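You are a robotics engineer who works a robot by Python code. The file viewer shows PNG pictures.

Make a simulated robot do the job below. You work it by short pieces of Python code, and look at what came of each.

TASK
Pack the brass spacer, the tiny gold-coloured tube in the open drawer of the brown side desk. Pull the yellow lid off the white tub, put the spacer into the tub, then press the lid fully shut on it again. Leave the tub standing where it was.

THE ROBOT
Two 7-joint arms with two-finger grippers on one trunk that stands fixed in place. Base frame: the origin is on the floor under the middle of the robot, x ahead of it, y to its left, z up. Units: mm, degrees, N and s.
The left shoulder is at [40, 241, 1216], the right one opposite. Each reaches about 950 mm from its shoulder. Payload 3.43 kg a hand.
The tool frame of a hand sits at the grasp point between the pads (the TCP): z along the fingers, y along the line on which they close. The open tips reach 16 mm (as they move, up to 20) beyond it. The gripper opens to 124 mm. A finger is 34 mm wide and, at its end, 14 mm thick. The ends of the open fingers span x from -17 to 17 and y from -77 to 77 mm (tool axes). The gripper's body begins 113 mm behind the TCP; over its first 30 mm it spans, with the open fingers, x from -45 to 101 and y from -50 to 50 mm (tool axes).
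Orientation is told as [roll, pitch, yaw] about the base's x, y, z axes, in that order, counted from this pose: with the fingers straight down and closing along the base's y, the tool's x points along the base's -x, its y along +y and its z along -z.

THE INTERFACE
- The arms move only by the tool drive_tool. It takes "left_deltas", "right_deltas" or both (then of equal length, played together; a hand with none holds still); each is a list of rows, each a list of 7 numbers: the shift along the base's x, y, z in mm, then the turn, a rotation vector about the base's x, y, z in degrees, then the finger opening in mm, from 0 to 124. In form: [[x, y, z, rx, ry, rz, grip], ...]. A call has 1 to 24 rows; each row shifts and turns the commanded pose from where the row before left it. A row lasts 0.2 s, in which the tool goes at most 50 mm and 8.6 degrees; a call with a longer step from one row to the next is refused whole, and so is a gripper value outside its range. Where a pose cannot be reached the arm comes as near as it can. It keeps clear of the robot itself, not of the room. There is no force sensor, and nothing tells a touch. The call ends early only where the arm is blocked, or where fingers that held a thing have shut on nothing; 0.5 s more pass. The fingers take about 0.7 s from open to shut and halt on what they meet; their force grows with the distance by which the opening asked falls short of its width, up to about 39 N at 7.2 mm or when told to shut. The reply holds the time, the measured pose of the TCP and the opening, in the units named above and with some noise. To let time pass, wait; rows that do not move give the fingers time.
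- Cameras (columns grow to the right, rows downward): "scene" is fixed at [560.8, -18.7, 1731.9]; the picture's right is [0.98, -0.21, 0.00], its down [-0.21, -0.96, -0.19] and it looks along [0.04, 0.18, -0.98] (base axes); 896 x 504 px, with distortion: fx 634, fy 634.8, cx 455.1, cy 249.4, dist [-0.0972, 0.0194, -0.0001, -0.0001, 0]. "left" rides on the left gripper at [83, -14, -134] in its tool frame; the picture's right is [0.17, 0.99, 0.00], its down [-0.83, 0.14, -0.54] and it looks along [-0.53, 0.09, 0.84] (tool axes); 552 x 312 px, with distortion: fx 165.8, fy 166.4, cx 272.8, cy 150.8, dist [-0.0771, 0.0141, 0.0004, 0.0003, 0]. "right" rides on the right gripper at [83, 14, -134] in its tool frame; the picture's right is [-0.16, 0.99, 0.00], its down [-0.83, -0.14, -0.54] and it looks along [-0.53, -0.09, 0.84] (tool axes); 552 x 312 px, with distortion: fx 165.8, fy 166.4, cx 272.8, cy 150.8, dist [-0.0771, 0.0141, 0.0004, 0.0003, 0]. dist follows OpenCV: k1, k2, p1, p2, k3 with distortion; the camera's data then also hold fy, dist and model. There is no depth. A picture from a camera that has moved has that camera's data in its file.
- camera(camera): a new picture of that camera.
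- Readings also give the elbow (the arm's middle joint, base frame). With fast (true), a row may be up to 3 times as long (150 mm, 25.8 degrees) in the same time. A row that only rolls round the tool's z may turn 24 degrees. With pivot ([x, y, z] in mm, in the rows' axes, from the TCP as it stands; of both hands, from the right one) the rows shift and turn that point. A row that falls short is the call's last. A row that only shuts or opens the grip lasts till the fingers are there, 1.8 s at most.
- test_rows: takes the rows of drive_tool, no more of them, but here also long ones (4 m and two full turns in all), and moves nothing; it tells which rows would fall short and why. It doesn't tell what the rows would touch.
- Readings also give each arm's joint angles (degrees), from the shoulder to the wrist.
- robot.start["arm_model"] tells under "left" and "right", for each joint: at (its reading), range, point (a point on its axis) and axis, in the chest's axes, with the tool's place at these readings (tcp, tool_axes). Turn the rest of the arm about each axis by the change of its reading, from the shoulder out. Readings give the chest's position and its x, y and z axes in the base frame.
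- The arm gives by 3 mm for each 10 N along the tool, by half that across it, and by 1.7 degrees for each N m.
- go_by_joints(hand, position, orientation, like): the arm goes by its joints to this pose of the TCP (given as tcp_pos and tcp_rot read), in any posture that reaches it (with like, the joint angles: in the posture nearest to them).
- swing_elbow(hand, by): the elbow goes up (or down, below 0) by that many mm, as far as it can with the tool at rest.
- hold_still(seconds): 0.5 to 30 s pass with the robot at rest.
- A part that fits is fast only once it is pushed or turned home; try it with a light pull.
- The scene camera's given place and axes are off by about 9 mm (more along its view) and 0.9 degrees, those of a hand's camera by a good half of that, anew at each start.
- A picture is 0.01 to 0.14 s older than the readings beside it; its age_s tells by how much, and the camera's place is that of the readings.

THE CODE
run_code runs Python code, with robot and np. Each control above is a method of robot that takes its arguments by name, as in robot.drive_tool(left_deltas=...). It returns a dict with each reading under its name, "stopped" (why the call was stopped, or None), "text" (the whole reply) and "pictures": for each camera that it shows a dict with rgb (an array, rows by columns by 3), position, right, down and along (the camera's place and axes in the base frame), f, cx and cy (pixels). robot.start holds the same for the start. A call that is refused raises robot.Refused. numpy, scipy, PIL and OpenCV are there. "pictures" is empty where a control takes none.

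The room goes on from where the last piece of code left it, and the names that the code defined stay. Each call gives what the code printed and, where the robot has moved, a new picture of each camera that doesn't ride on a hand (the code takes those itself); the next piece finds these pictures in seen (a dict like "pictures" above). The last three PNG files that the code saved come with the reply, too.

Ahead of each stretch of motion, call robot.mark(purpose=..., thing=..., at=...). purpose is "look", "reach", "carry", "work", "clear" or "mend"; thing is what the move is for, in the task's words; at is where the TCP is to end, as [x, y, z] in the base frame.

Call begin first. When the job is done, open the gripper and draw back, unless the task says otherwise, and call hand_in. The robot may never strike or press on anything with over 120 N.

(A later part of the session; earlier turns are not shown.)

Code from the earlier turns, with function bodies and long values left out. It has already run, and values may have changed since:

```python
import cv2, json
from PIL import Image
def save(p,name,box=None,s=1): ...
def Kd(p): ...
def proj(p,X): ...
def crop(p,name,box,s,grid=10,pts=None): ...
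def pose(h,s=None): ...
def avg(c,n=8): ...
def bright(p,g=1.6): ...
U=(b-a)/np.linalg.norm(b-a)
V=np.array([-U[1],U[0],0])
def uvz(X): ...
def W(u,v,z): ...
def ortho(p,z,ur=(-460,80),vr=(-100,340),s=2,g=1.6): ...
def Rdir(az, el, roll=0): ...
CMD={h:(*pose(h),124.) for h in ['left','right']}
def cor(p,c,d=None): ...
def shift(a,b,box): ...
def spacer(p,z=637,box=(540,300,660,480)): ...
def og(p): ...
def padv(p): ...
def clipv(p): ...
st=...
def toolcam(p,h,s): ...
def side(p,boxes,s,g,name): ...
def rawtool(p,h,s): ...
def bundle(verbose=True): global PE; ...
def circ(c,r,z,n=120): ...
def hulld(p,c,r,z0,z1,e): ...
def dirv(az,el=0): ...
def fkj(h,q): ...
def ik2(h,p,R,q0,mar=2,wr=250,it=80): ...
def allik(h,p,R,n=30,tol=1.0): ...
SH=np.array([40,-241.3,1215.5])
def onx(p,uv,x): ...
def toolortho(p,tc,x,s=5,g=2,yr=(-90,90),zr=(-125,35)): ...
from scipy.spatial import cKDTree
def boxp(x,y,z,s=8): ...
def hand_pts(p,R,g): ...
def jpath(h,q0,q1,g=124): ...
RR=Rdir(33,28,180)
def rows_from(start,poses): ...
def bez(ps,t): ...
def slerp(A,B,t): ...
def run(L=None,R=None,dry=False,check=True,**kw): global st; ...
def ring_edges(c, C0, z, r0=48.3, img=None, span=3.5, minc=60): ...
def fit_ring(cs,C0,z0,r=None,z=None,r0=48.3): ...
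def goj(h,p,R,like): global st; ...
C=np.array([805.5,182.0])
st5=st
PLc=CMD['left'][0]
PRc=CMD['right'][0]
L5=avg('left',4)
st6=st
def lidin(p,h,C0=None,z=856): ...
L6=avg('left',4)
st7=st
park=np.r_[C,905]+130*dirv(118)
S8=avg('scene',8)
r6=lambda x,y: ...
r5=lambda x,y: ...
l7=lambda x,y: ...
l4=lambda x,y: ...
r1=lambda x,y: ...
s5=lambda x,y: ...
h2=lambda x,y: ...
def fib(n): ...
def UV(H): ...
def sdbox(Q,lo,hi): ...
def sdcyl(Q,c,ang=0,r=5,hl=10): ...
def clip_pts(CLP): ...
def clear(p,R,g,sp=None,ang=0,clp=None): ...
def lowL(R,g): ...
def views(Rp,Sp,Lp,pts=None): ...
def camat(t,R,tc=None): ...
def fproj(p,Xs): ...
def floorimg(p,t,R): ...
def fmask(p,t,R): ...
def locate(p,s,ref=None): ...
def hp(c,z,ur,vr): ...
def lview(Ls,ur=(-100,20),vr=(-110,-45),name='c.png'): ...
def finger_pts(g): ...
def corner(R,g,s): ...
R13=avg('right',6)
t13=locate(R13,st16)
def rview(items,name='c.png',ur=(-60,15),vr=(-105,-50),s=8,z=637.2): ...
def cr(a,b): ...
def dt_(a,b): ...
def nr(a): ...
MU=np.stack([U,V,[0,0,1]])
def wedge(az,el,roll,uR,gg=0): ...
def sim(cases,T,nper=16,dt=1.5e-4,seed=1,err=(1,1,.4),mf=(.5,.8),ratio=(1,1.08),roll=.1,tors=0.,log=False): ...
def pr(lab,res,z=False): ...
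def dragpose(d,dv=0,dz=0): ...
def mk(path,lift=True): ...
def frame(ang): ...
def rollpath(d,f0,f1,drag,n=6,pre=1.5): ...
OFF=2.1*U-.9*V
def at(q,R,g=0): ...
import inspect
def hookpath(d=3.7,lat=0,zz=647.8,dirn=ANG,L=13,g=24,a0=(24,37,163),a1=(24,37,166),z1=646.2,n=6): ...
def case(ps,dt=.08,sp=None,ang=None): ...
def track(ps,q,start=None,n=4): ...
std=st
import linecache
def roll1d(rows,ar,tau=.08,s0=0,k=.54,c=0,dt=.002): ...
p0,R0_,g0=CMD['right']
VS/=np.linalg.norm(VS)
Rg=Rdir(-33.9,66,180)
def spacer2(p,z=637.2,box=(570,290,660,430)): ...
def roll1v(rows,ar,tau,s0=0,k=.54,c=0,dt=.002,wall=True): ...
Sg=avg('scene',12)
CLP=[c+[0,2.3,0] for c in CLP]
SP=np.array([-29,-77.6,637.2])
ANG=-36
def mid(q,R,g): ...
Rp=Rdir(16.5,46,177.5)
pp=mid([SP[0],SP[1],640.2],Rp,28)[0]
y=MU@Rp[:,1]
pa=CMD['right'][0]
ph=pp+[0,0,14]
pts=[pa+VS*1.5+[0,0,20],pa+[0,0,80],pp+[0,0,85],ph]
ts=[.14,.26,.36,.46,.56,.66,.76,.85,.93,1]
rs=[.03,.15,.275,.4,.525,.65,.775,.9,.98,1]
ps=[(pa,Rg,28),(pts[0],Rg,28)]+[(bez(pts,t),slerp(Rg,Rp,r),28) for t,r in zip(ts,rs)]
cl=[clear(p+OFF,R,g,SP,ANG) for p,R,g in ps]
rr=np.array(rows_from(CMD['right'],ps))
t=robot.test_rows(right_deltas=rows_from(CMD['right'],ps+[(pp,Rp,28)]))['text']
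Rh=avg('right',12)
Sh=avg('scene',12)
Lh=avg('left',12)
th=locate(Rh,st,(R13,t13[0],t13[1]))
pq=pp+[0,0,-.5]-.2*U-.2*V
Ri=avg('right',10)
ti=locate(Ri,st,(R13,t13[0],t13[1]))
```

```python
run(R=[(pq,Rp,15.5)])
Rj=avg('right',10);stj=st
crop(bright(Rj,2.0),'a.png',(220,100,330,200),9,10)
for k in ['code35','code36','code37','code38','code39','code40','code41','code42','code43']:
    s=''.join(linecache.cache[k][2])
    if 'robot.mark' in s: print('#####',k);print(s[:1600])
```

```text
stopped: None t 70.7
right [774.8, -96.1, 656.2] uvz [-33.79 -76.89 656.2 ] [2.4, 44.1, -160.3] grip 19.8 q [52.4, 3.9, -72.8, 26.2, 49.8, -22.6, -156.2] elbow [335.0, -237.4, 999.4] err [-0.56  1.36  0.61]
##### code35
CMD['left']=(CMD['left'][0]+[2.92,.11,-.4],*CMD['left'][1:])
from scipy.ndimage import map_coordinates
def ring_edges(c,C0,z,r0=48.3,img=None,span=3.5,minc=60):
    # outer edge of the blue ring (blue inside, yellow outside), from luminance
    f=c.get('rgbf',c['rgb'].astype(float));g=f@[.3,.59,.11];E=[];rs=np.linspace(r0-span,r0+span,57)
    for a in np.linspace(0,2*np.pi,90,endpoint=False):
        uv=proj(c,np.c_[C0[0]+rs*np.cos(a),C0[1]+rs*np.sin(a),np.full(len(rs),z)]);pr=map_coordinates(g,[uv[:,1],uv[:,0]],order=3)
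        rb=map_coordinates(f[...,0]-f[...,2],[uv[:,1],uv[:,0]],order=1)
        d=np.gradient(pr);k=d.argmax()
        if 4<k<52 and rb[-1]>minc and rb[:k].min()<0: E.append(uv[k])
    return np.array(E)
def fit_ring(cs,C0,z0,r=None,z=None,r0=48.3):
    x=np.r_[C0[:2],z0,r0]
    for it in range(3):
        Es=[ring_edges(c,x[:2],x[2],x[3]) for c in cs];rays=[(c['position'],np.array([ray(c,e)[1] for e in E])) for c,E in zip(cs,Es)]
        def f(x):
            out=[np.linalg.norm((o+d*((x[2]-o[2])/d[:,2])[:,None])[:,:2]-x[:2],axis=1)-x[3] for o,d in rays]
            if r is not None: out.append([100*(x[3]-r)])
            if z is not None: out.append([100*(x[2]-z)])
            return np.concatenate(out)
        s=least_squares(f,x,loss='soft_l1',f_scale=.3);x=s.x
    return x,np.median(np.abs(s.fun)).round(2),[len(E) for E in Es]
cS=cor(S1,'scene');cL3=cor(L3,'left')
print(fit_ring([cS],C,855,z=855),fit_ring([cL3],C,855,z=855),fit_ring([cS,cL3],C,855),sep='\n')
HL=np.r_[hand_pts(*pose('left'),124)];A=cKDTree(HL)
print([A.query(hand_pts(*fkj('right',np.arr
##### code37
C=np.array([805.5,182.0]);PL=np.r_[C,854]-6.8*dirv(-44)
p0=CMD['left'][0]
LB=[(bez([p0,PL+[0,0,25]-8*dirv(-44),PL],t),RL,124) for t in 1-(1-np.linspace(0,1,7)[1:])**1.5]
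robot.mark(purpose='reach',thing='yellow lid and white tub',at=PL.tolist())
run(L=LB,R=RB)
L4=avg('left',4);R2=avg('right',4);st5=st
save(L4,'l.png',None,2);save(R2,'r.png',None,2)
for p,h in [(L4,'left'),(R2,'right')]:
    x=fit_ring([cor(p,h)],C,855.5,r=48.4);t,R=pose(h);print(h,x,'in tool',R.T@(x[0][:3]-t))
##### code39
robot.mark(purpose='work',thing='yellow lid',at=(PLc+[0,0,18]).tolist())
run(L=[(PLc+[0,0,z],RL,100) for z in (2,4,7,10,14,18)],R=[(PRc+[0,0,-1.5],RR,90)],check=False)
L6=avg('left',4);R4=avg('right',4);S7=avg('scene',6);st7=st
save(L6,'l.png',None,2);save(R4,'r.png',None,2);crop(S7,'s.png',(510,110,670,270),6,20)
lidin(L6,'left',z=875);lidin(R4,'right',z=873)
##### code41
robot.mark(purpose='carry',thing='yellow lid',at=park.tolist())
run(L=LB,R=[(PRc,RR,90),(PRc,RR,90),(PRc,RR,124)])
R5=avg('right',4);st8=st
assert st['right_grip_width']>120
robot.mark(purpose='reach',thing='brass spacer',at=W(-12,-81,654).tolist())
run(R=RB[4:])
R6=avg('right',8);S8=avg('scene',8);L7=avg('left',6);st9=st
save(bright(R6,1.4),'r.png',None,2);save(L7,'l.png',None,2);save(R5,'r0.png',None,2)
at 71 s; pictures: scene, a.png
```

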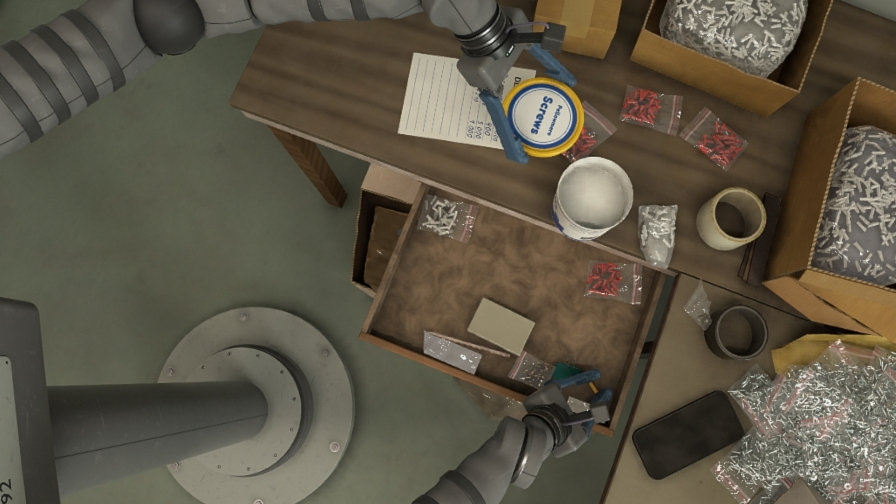

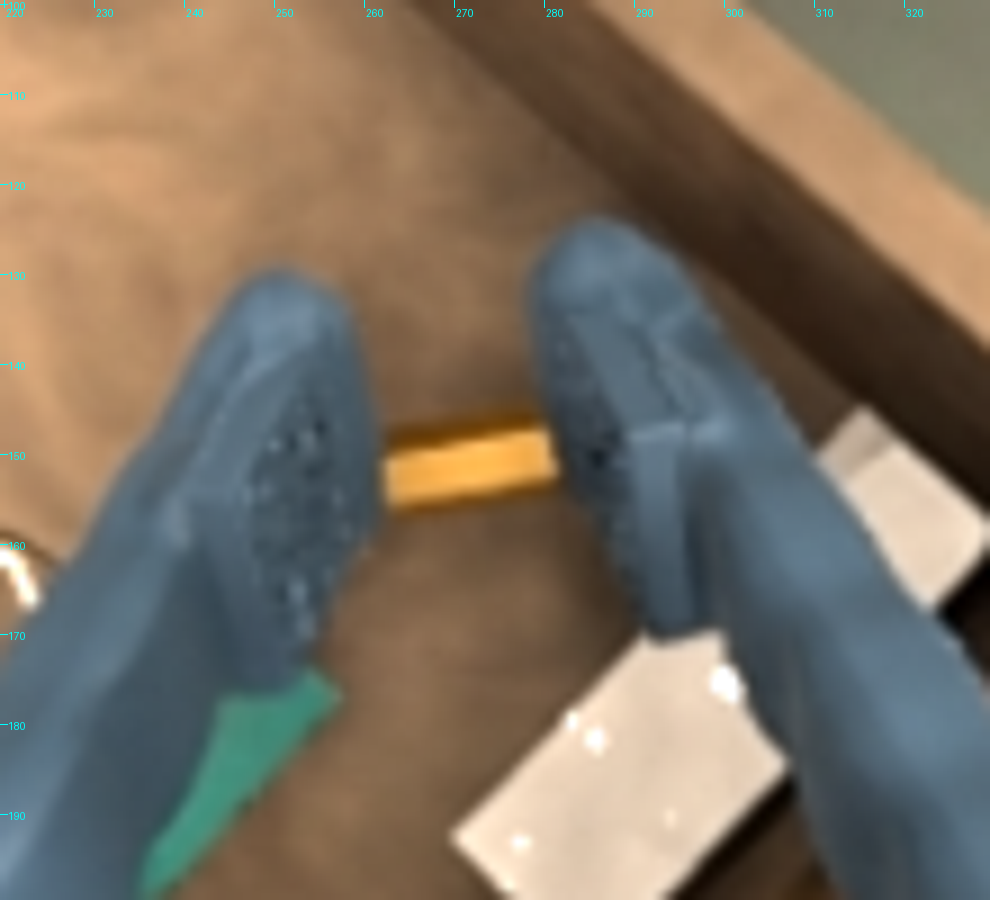

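```python
print(C,PRc,PLc,park,CMD['left'][0]);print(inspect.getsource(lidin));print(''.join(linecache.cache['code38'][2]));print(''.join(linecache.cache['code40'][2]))
spT=Rp.T@(W(*SP)-(pq+OFF));print(spT)
F20=finger_pts(20)[0];F20=np.r_[F20,F20*[1,-1,1]];F27=finger_pts(26)[0];F27=np.r_[F27,F27*[1,-1,1]]
def tubclear(P):
    r=np.linalg.norm(P[:,:2]-C,axis=1);return np.hypot(np.maximum(abs(r-53.3)-1.7,0),np.maximum(P[:,2]-855.5,0)).min()
dC=np.r_[C-SH[:2],0];azC=np.degrees(np.arctan2(dC[1],dC[0]));dC/=np.linalg.norm(dC);print(azC)
for el in (24,28,32,36,40,44):
  for az in (30,34):
    R=Rdir(az,el,180);best=None
    for z in np.arange(830,870,1.):
        for x in np.arange(25,-40,-1.):
            p=np.r_[C,z]+dC*x-R@spT
            if np.linalg.norm(p-245*R[:,2]-SH)<699.3: break
        if tubclear(F27@R.T+p)>4.5: best=(z,x,p);break
    q,e=ik2('right',best[2],R,st5['right_joint angles'])
    print(el,az,best,q.round(),round(e,2))
```

```text
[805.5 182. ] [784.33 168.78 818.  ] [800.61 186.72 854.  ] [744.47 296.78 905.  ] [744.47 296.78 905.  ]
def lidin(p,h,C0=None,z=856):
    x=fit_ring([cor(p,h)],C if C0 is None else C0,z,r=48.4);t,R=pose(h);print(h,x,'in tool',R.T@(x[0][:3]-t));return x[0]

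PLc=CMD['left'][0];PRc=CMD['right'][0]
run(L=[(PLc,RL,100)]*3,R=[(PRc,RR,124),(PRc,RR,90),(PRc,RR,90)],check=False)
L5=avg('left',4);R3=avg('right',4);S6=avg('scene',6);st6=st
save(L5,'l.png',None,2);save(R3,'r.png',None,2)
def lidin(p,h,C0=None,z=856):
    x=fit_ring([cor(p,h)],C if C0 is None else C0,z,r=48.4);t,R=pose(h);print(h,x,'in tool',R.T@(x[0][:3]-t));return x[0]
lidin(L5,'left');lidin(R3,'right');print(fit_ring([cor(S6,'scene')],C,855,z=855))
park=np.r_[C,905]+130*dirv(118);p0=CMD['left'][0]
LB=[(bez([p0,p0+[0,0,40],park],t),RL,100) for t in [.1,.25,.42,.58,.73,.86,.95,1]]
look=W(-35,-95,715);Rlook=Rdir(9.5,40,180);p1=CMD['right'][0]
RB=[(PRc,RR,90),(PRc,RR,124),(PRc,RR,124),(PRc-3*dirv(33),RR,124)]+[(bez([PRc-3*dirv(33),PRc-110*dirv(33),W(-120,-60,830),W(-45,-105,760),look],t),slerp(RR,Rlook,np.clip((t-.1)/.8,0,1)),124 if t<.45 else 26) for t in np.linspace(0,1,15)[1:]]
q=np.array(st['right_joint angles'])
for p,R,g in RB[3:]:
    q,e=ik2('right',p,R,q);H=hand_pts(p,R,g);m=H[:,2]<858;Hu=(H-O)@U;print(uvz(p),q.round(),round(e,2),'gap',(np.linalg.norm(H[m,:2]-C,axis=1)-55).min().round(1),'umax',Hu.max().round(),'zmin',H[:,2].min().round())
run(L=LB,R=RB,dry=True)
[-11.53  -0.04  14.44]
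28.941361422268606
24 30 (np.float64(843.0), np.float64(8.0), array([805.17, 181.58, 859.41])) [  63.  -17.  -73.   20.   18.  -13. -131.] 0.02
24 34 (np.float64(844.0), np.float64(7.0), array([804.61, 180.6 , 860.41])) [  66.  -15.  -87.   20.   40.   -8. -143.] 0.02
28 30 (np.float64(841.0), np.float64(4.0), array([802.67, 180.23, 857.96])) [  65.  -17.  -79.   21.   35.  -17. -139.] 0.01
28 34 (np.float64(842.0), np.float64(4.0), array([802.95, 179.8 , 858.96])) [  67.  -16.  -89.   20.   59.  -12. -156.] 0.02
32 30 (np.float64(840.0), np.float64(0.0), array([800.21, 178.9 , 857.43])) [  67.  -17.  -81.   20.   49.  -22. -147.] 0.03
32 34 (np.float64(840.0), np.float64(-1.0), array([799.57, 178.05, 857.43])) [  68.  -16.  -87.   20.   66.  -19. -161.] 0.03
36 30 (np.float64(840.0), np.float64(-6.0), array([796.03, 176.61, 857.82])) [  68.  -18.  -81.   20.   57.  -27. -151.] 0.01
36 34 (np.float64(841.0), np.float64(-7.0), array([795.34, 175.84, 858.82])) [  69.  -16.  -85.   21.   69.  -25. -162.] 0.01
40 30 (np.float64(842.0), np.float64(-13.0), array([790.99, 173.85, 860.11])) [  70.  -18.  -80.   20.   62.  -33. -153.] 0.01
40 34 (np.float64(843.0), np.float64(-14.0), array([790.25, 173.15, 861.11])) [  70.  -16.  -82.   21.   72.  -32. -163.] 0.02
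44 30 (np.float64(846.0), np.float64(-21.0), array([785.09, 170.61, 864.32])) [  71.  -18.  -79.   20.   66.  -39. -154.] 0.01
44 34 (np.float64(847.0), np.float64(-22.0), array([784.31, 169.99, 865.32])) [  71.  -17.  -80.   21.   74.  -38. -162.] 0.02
at 71 s; pictures: none, as the robot has not moved
```

```python
Rt=Rdir(30,33,180);pt=np.r_[C,841.5]-2*dC-Rt@spT;pv=pt+[0,0,30]-8*dC
pts=[pq+[0,0,5],pq+[-10,0,110],pv+[0,0,45]-75*dC+[30,-55,0],pv+[0,0,20]-20*dC,pv]
ts=[.04,.1,.17,.24,.31,.385,.47,.56,.66,.77,.89,1]
ps=[(pts[0],Rp,15.5)]+[(bez(pts,t),slerp(Rp,Rt,np.clip((t-.04)/.75,0,1)),15.5) for t in ts]
HL=np.r_[hand_pts(*CMD['left'][:2],120),[CMD['left'][0]+6.8*dirv(-44)+59*dirv(a) for a in range(0,360,10)]];TLk=cKDTree(HL)
for p,R,g in ps+[(pt,Rt,0)]:
    H=hand_pts(p,R,20);c=clear(p+OFF,R,20);print(uvz(p).round(),'tub',round(tubclear(H),1),'left',TLk.query(H)[0].min().round(),c['front'],c['side'],c['table'],c['wrist'])
rr=np.array(rows_from(CMD['right'],ps));print(np.linalg.norm(rr[:,:3],axis=1).round(),np.linalg.norm(rr[:,3:6],axis=1).round(1))
t=robot.test_rows(right_deltas=rows_from(CMD['right'],ps+[(pt,Rt,15.5)]))['text'];print(t,track(ps+[(pt,Rt,28)],np.array(st['right_joint angles']))[-1].round())
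assert 'every row is in reach' in t and np.linalg.norm(rr[:,:3],axis=1).max()<50 and min(tubclear(hand_pts(p,R,20)) for p,R,g in ps)>15
robot.mark(purpose='carry',thing='brass spacer',at=pt.round(1).tolist())
run(R=ps)
Rk=avg('right',8);Sk=avg('scene',8);Lk=avg('left',8);stk=st
ring=[np.r_[C,855]+54*dirv(a) for a in range(0,360,15)]
crop(Rk,'a.png',(190,80,370,250),5,10,pts=proj(cor(Rk,'right'),ring));save(Lk,'b.png',None,2)
```

```text
[-33. -78. 661.] tub 196.0 left 311.0 6.6 7.4 36.2 693.5
[-35. -77. 678.] tub 194.7 left 306.0 18.3 9.7 31.1 683.1
[-41. -72. 705.] tub 187.8 left 294.0 41.1 27.8 27.7 667.5
[-52. -59. 738.] tub 171.7 left 276.0 72.4 56.9 34.9 651.2
[-65. -42. 771.] tub 150.1 left 256.0 107.2 90.6 52.7 638.0
[-80. -21. 801.] tub 124.9 left 229.0 143.9 124.0 79.6 628.7
[-97.   4. 830.] tub 95.6 left 201.0 182.5 157.4 108.6 623.4
[-116.   33.  858.] tub 61.8 left 168.0 222.6 190.4 139.9 623.0
[-133.   64.  879.] tub 35.3 left 131.0 247.7 218.2 167.4 627.9
[-150.   95.  895.] tub 19.8 left 95.0 268.5 239.6 189.3 637.9
[-162.  124.  901.] tub 23.3 left 66.0 282.0 251.4 202.3 651.6
[-168.  147.  897.] tub 26.7 left 46.0 289.7 252.2 204.7 668.5
[-167.  159.  889.] tub 28.1 left 38.0 289.5 245.0 199.2 681.6
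[-163.  166.  859.] tub 6.8 left 41.0 269.4 219.5 179.7 698.3
[ 5. 17. 29. 37. 39. 40. 42. 44. 42. 38. 32. 24. 15.] [0.  0.  1.4 1.7 1.7 1.7 1.8 2.  2.1 2.4 2.6 0.5 0. ]
every row is in reach [  65.  -17.  -71.   22.   43.  -25. -150.    0.]
stopped: None t 73.8
right [791.7, 175.0, 890.1] uvz [-167.2   159.72  890.1 ] [0.4, 57.0, -149.6] grip 19.8 q [64.9, -10.6, -70.9, 37.8, 38.9, -36.1, -138.4] elbow [368.1, -145.5, 1074.4] err [-0.03  0.79  1.07]
at 74 s; pictures: scene, a.png, b.png
```

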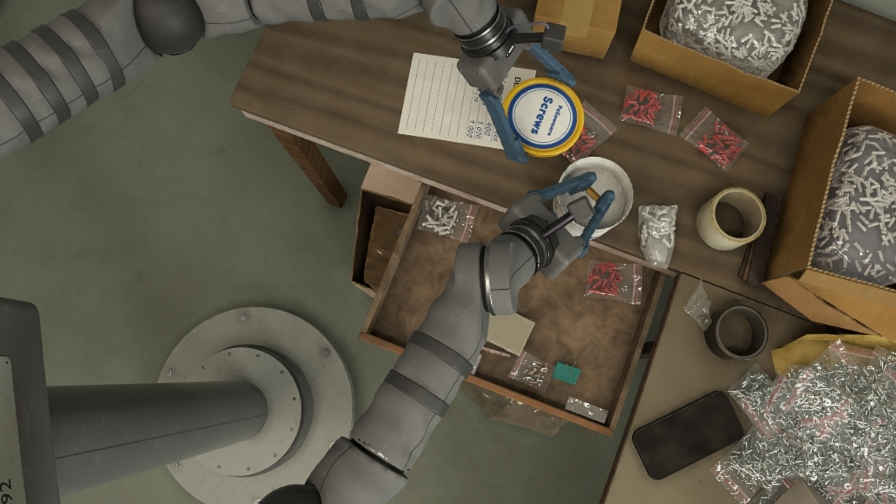

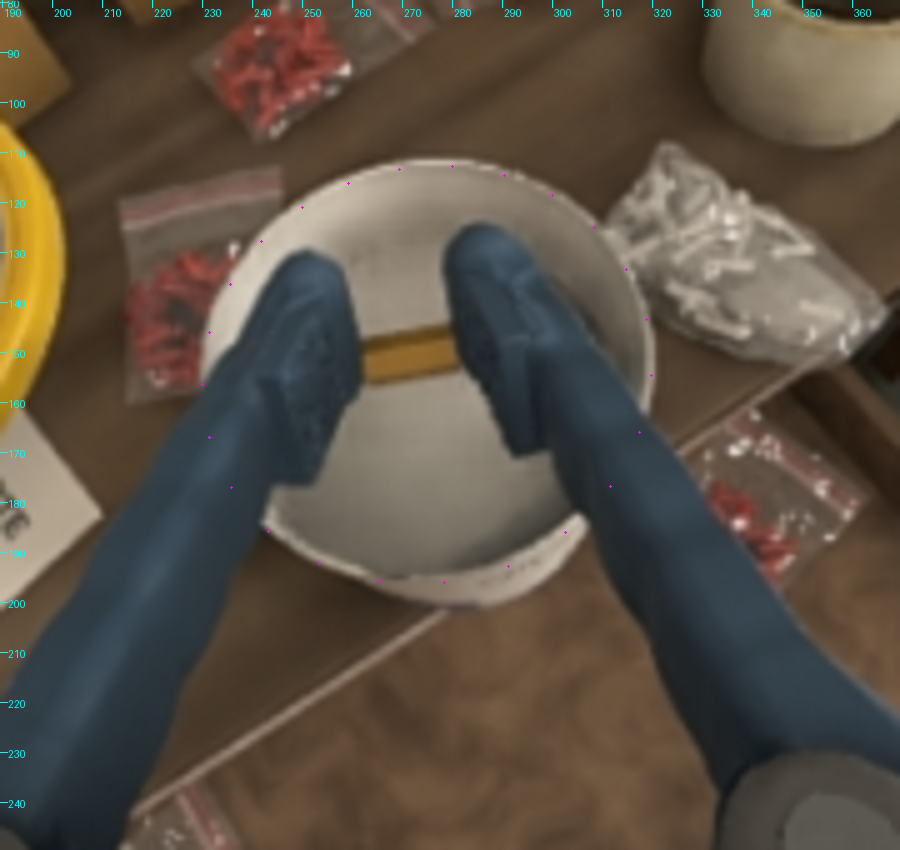

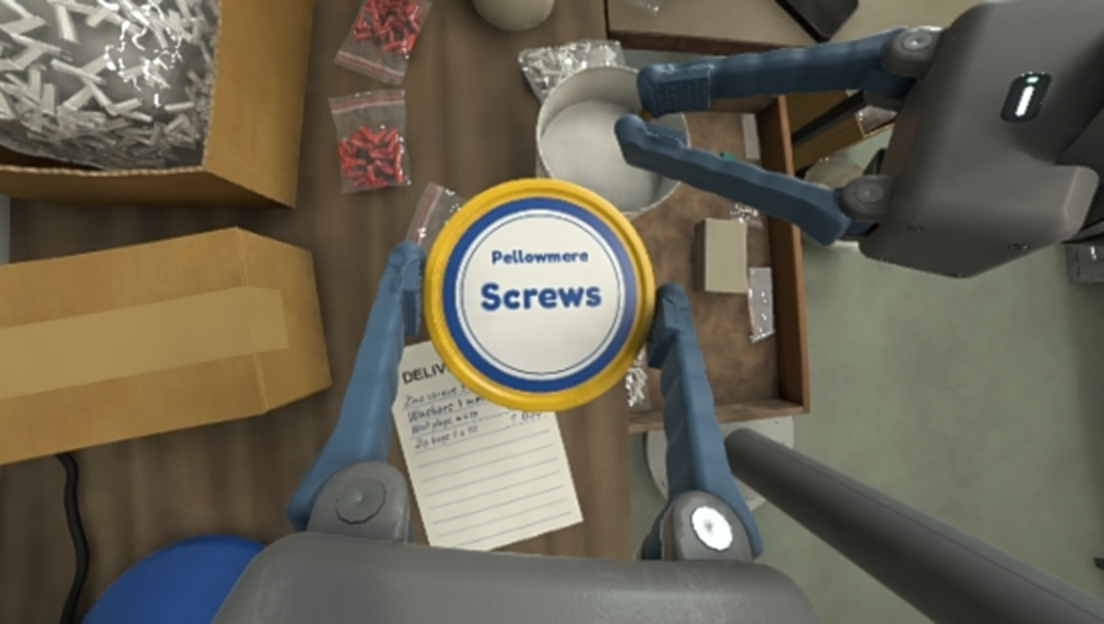

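```python
run(R=[(pv+(pt-pv)*t,Rt,15.5) for t in (.45,.82,1)]+[(pt,Rt,26)])
Rl=avg('right',8);Sl=avg('scene',8);Ll=avg('left',8);stl=st
crop(Rl,'a.png',(190,80,370,250),5,10);crop(Sl,'b.png',(500,120,690,280),5,20)
lidin(Ll,'left',C0=(park+6.8*dirv(-44))[:2],z=907)
for p,s in ((L5,st6),(L6,st7)):
    t,R=pose('left',s);x=fit_ring([cor(p,'left')],C,t[2]+2,r=48.4)[0];print(x,R.T@(x[:3]-t),t,s['left_tcp_rot'],s['left_joint angles'])
```

```text
stopped: None t 75.2
right [797.2, 177.1, 858.3] uvz [-163.73  164.47  858.3 ] [0.2, 56.8, -149.9] grip 26.2 q [65.3, -16.9, -72.2, 22.4, 43.5, -25.6, -148.9] elbow [354.0, -107.2, 1081.0] err [-1.53 -0.98 -0.73]
left (array([750.05, 293.06, 907.86,  48.4 ]), np.float64(0.11), [90]) in tool [ 7.78 -0.61  1.85]
[806.53 182.   858.6   48.4 ] [7.59 0.12 0.89] [801.8 186.8 855. ] [-0.3, 34.8, 135.6] [65.9, 18.7, -54.4, 38.4, -123.8, 68.6, -56.0]
[805.92 181.36 875.22  48.4 ] [7.32 0.67 2.43] [801.1 187.  873. ] [-0.4, 35.1, 135.6] [66.7, 20.1, -55.1, 41.4, -124.3, 70.2, -54.3]
at 76 s; pictures: scene, a.png, b.png
```

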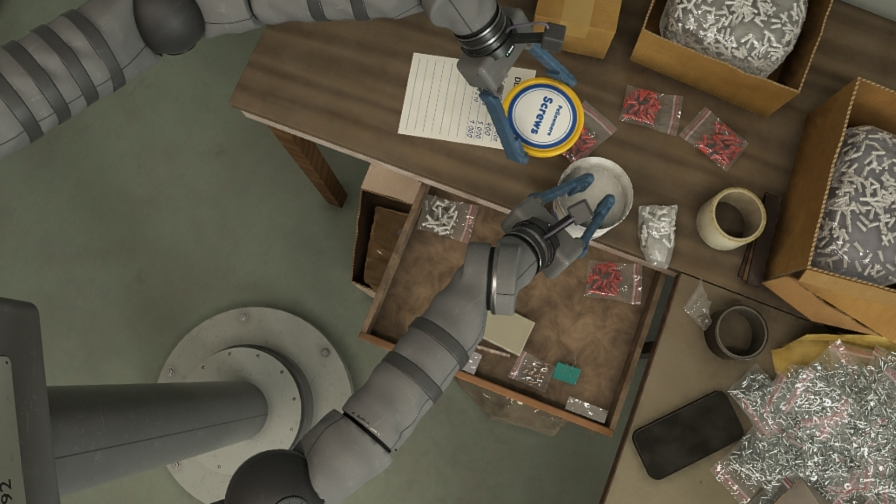

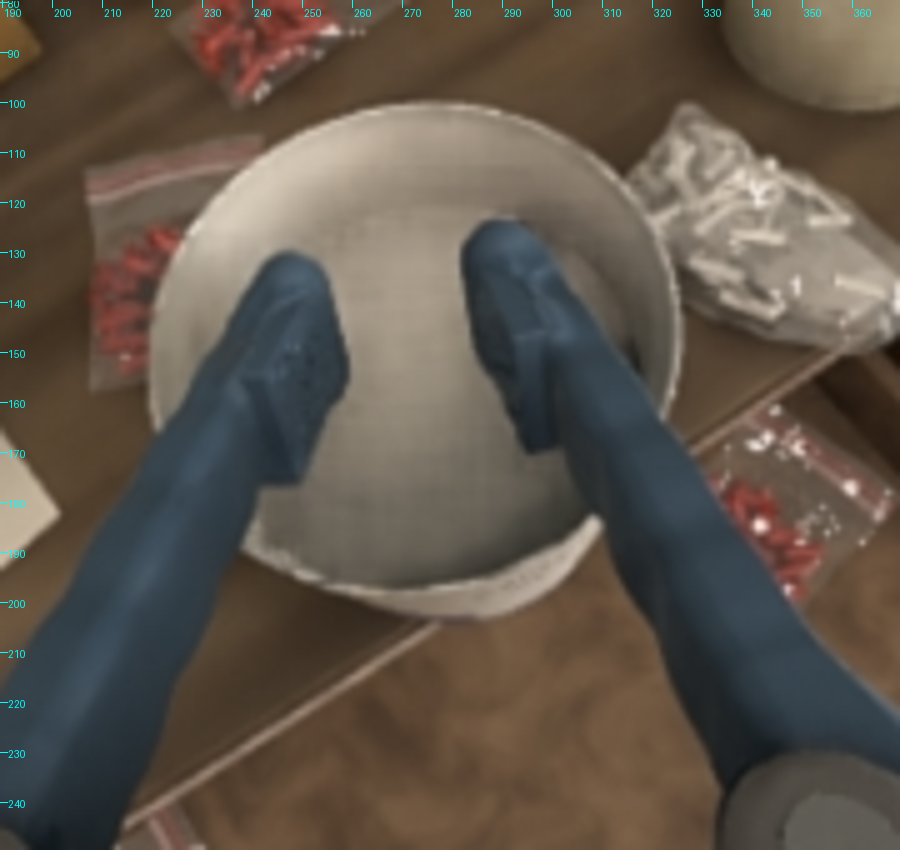

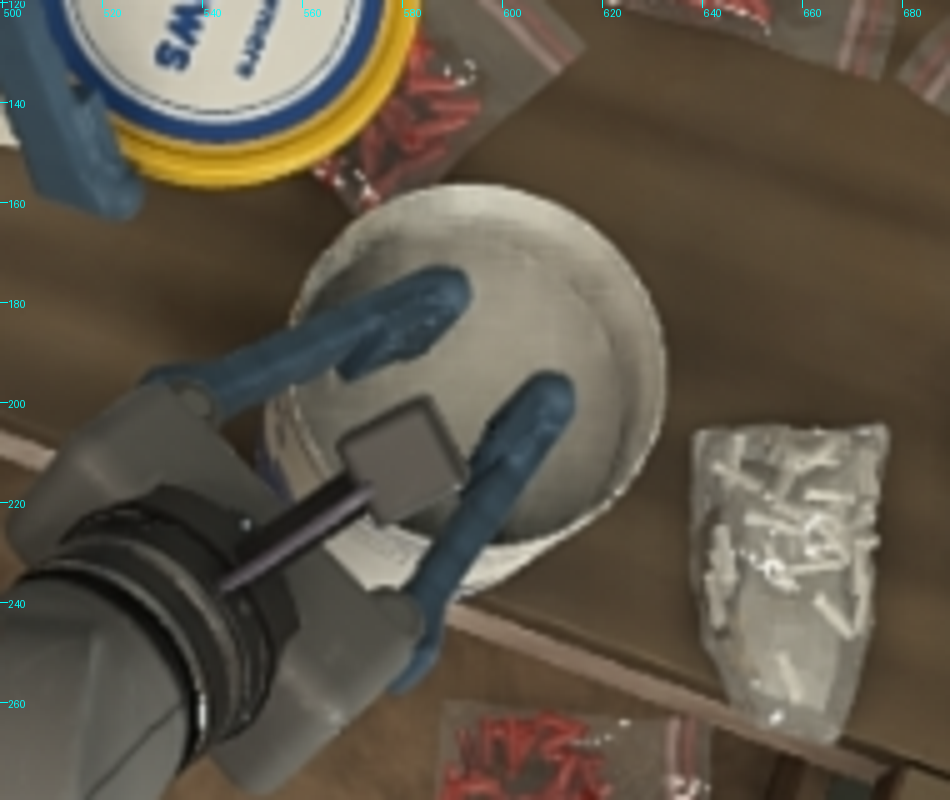

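```python
crop(bright(Ll,1.4),'a.png',(250,15,370,125),8,10);crop(bright(Rl,1.8),'b.png',(285,125,335,195),14,10)
```

```text
at 76 s; pictures: a.png, b.png
```

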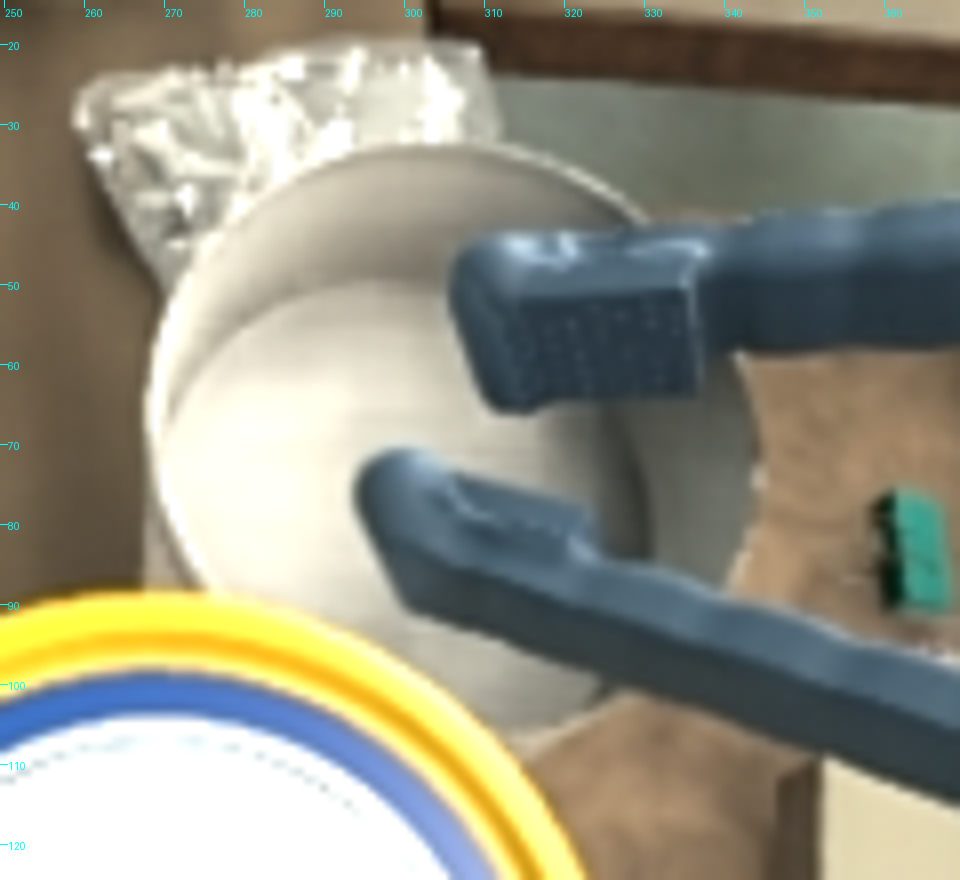

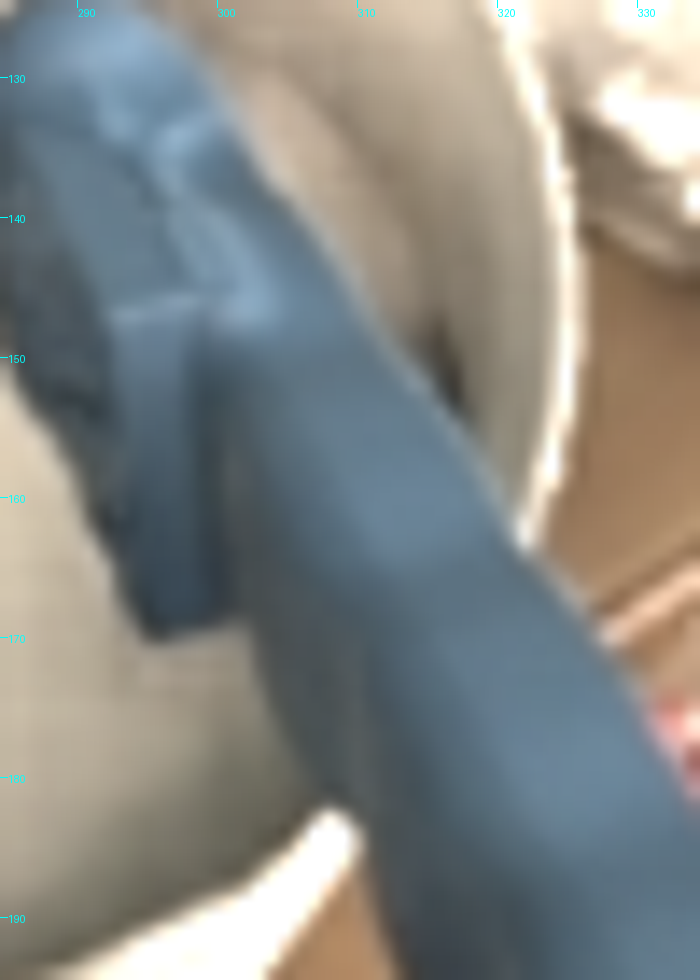

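```python
ps=[(pt+[0,0,z]-x*dC,slerp(Rt,RR,r),g) for z,x,r,g in [(15,4,.1,26),(26,10,.35,124),(29,16,.7,124),(28,20,1,124)]]
print([[round(tubclear(hand_pts(p,R,g)),1) for g in (26,50,75,100,124)] for p,R,_ in ps],ps[-1][0],PRc)
robot.mark(purpose='reach',thing='white tub',at=PRc.round(1).tolist())
run(R=ps)
Rm=avg('right',8);Sm=avg('scene',12);Lm=avg('left',8);stm=st
crop(bright(Rm,1.3),'a.png',(190,80,370,250),5,10);crop(bright(Lm,1.3),'b.png',(250,15,370,125),7,10)
def rimshift(a,b):
    c=cor(a,'scene');m=np.zeros((504,896),np.uint8);pts=proj(c,[np.r_[C,855]+53.5*dirv(x) for x in range(-130,85,5)])
    cv2.polylines(m,[np.round(pts).astype(np.int32)],False,255,7)
    g=lambda p:(p['rgbf']@[.3,.59,.11]).astype('f');M=np.eye(2,3,dtype='f');cc,M=cv2.findTransformECC(g(a),g(b),M,cv2.MOTION_TRANSLATION,(3,100,1e-6),m,1);return M[:,2],cc
print(rimshift(S8,Sm),rimshift(Sg,Sm))
```

```text
[[np.float64(16.2), np.float64(10.3), np.float64(0.0), np.float64(0.0), np.float64(9.3)], [np.float64(22.7), np.float64(14.9), np.float64(7.7), np.float64(8.1), np.float64(15.7)], [np.float64(22.6), np.float64(15.2), np.float64(10.4), np.float64(11.4), np.float64(18.5)], [np.float64(19.8), np.float64(13.2), np.float64(9.4), np.float64(10.8), np.float64(18.2)]] [781.23 168.4  887.03] [784.33 168.78 818.  ]
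stopped: None t 77.2
right [781.0, 170.0, 887.4] uvz [-173.46  149.7   887.4 ] [0.1, 62.3, -146.8] grip 123.6 q [61.2, -4.8, -71.2, 47.3, 31.1, -31.3, -135.5] elbow [360.8, -181.3, 1052.0] err [-0.23  1.6   0.37]
(array([ 0.17, -0.04], dtype=float32), 0.9777135528053702) (array([ 0.18, -0.03], dtype=float32), 0.9778537196517251)
at 77 s; pictures: scene, a.png, b.png
```

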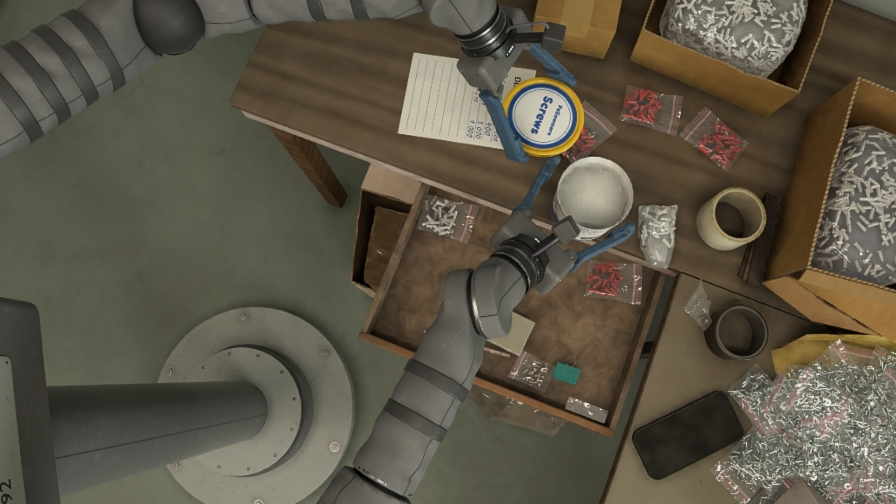

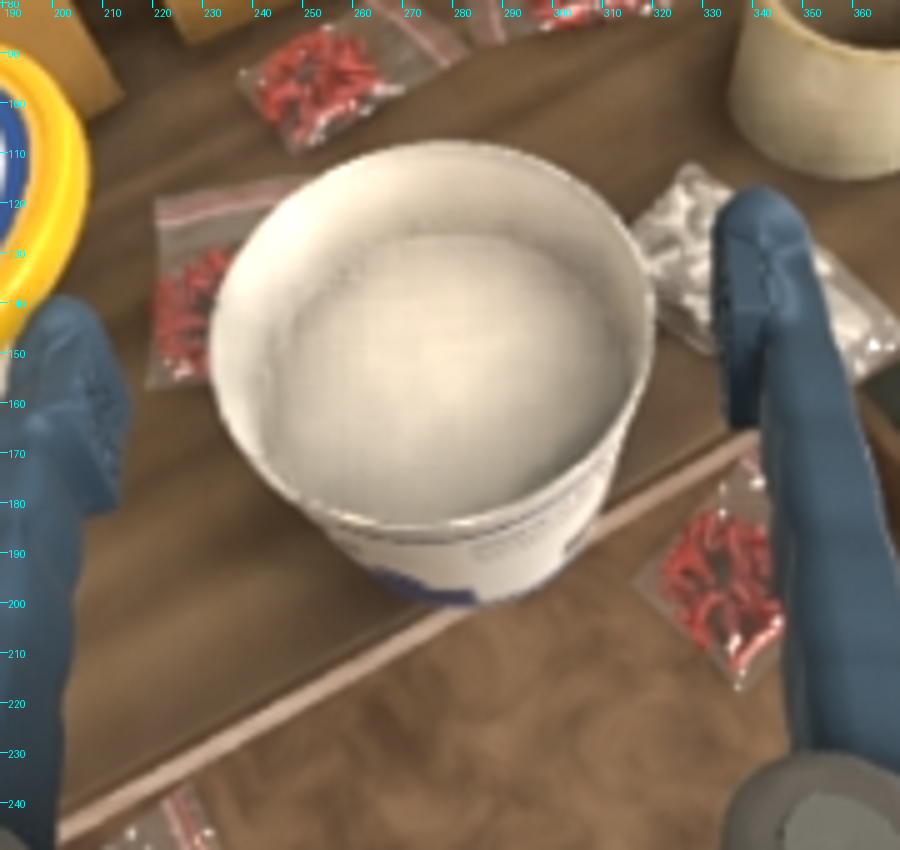

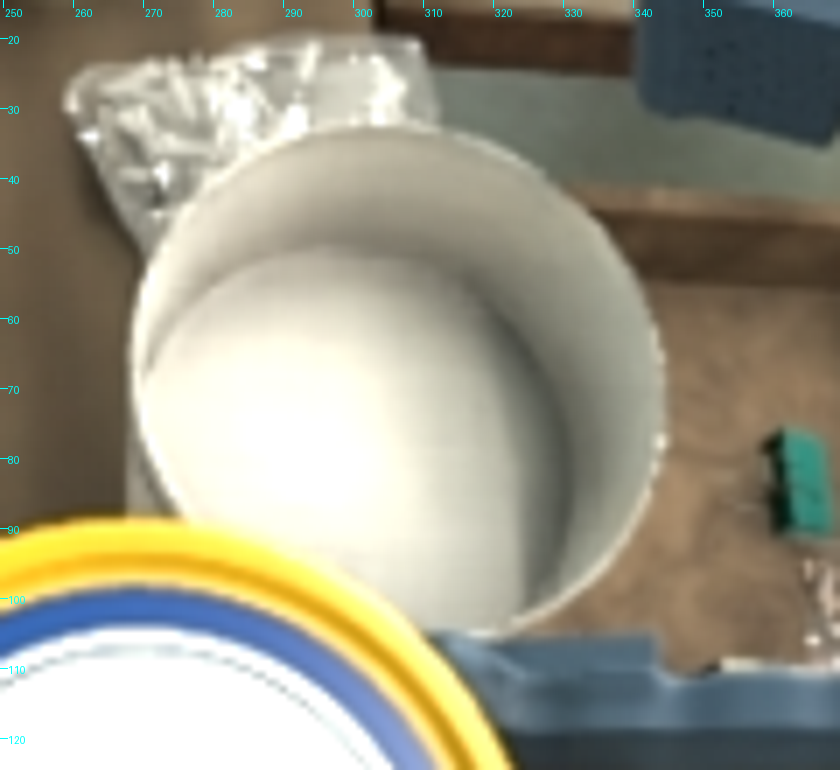

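```python
cams=[cor(Sm,'scene'),cor(Rm,'right'),cor(Lm,'left'),cor(Rl,'right')]
for c in cams: print(c['position'].round())
xx,yy=np.meshgrid(np.arange(-50,51,1.),np.arange(-50,51,1.))
for z in (750,758):
    P=np.stack([xx+C[0],yy+C[1],np.full(xx.shape,z)],-1);vis=np.zeros(xx.shape,bool)
    for c in cams:
        o=c['position'];Q=P+(o-P)*((855-z)/(o[2]-z));vis|=np.linalg.norm(Q[...,:2]-C,axis=-1)<53
    hid=(~vis)&(np.hypot(xx,yy)<48.5);print(z,hid.sum(),[(int(y),xx[hid&(yy==y)].min(),xx[hid&(yy==y)].max()) for y in range(-40,41,8) if (hid&(yy==y)).any()])
d=np.abs(Sm['rgbf']-Sg['rgbf']*Sm['rgbf'].mean()/Sg['rgbf'].mean()).max(2)
Image.fromarray(np.clip(d*6,0,255).astype(np.uint8)).resize((1344,756)).save('a.png')
crop(bright(Sm,1.3),'b.png',(480,90,720,300),5,20);save(bright(Rm,1.3),'c.png',None,2)
```

```text
[ 558.  -20. 1737.]
[ 721.  110. 1026.]
[ 750.  310. 1071.]
[ 748.  130. 1005.]
750 242 [(-24, np.float64(-42.0), np.float64(-42.0)), (-16, np.float64(-45.0), np.float64(-37.0)), (-8, np.float64(-47.0), np.float64(-38.0)), (0, np.float64(-48.0), np.float64(-42.0)), (8, np.float64(-47.0), np.float64(-45.0))]
758 181 [(-16, np.float64(-45.0), np.float64(-40.0)), (-8, np.float64(-47.0), np.float64(-40.0)), (0, np.float64(-48.0), np.float64(-44.0)), (8, np.float64(-47.0), np.float64(-46.0))]
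at 77 s; pictures: a.png, b.png, c.png
```

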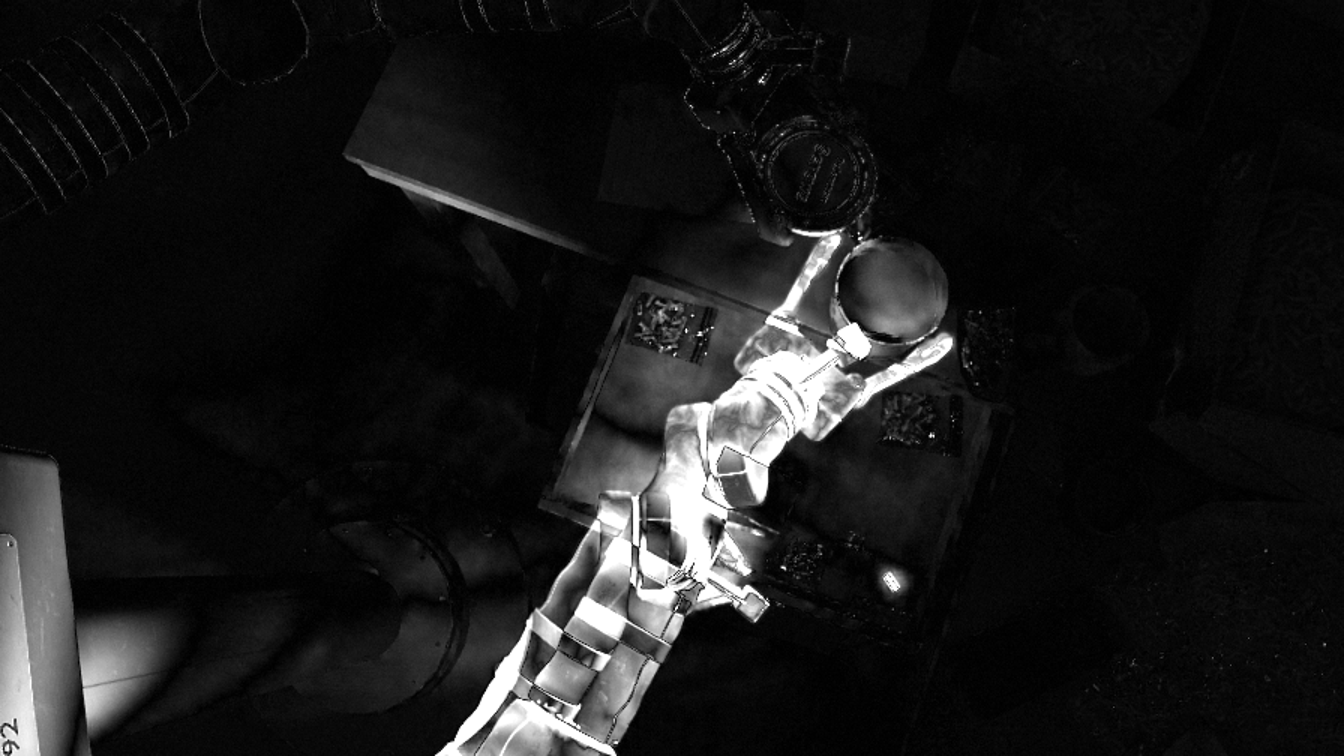

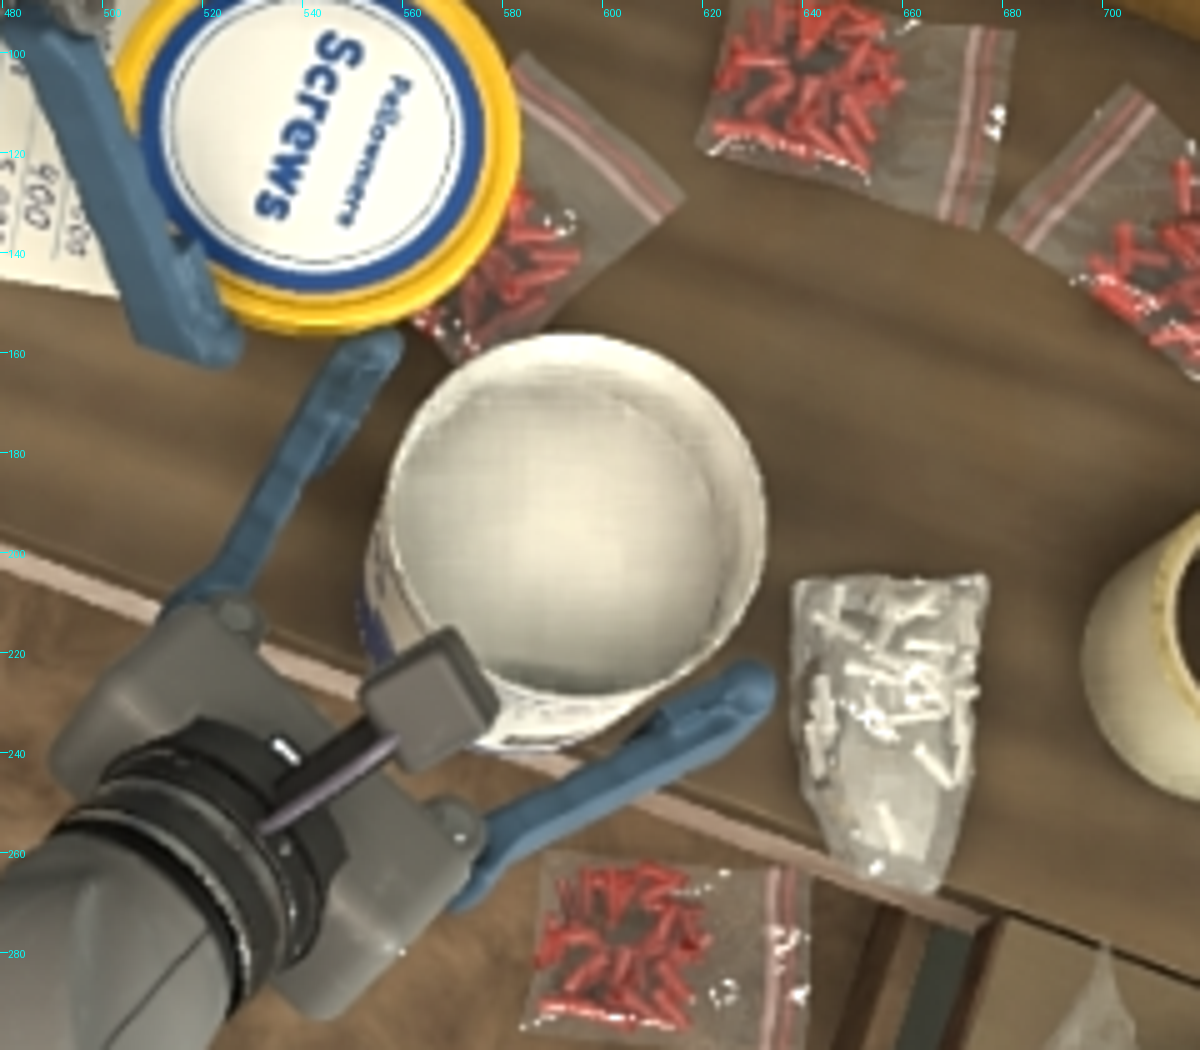

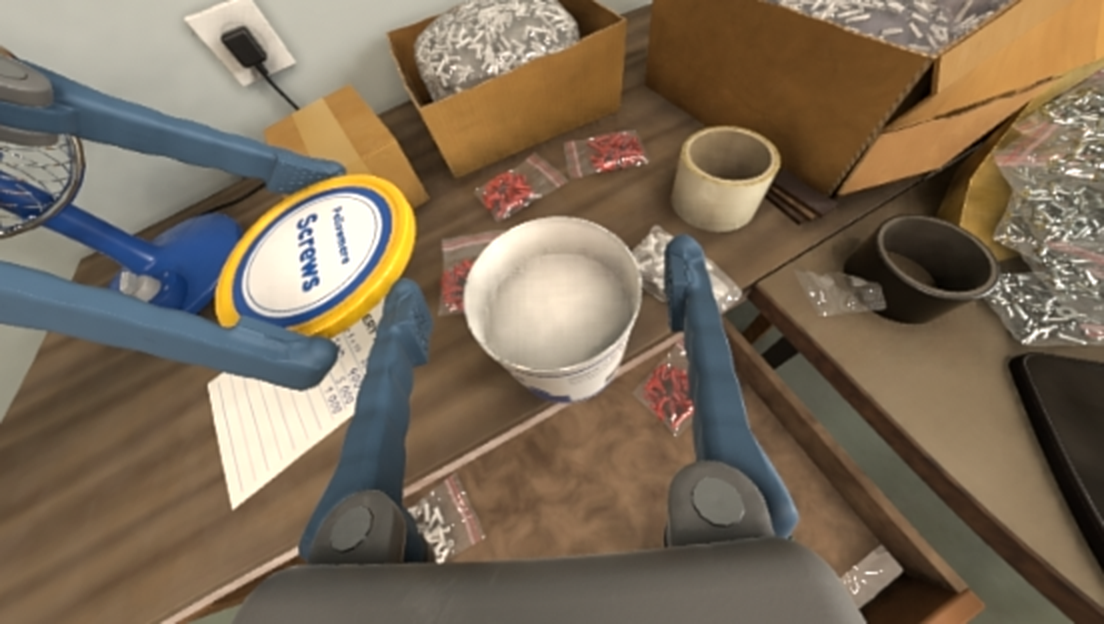

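```python
Lm2=avg('left',30);Rm2=avg('right',30)
cu=uvz(np.r_[C,0]);ur=(int(cu[0])-65,int(cu[0])+65);vr=(int(cu[1])-65,int(cu[1])+65)
ims=[np.array(ortho(c,754,ur=ur,vr=vr,s=3.5,g=1.1)) for c in (cor(Lm2,'left'),cor(Ll,'left'),cor(Lh,'left'),cor(Rl,'right'),cor(Rm2,'right'),cor(Sm,'scene'))]
Image.fromarray(np.vstack([np.hstack(ims[:3]),np.hstack(ims[3:])])).save('a.png')
crop(bright(Lm2,1.2),'b.png',(295,80,345,115),18,5)
crop(bright(Lh,1.2),'c.png',(295,80,345,115),18,5)
```

```text
at 77 s; pictures: a.png, b.png, c.png
```

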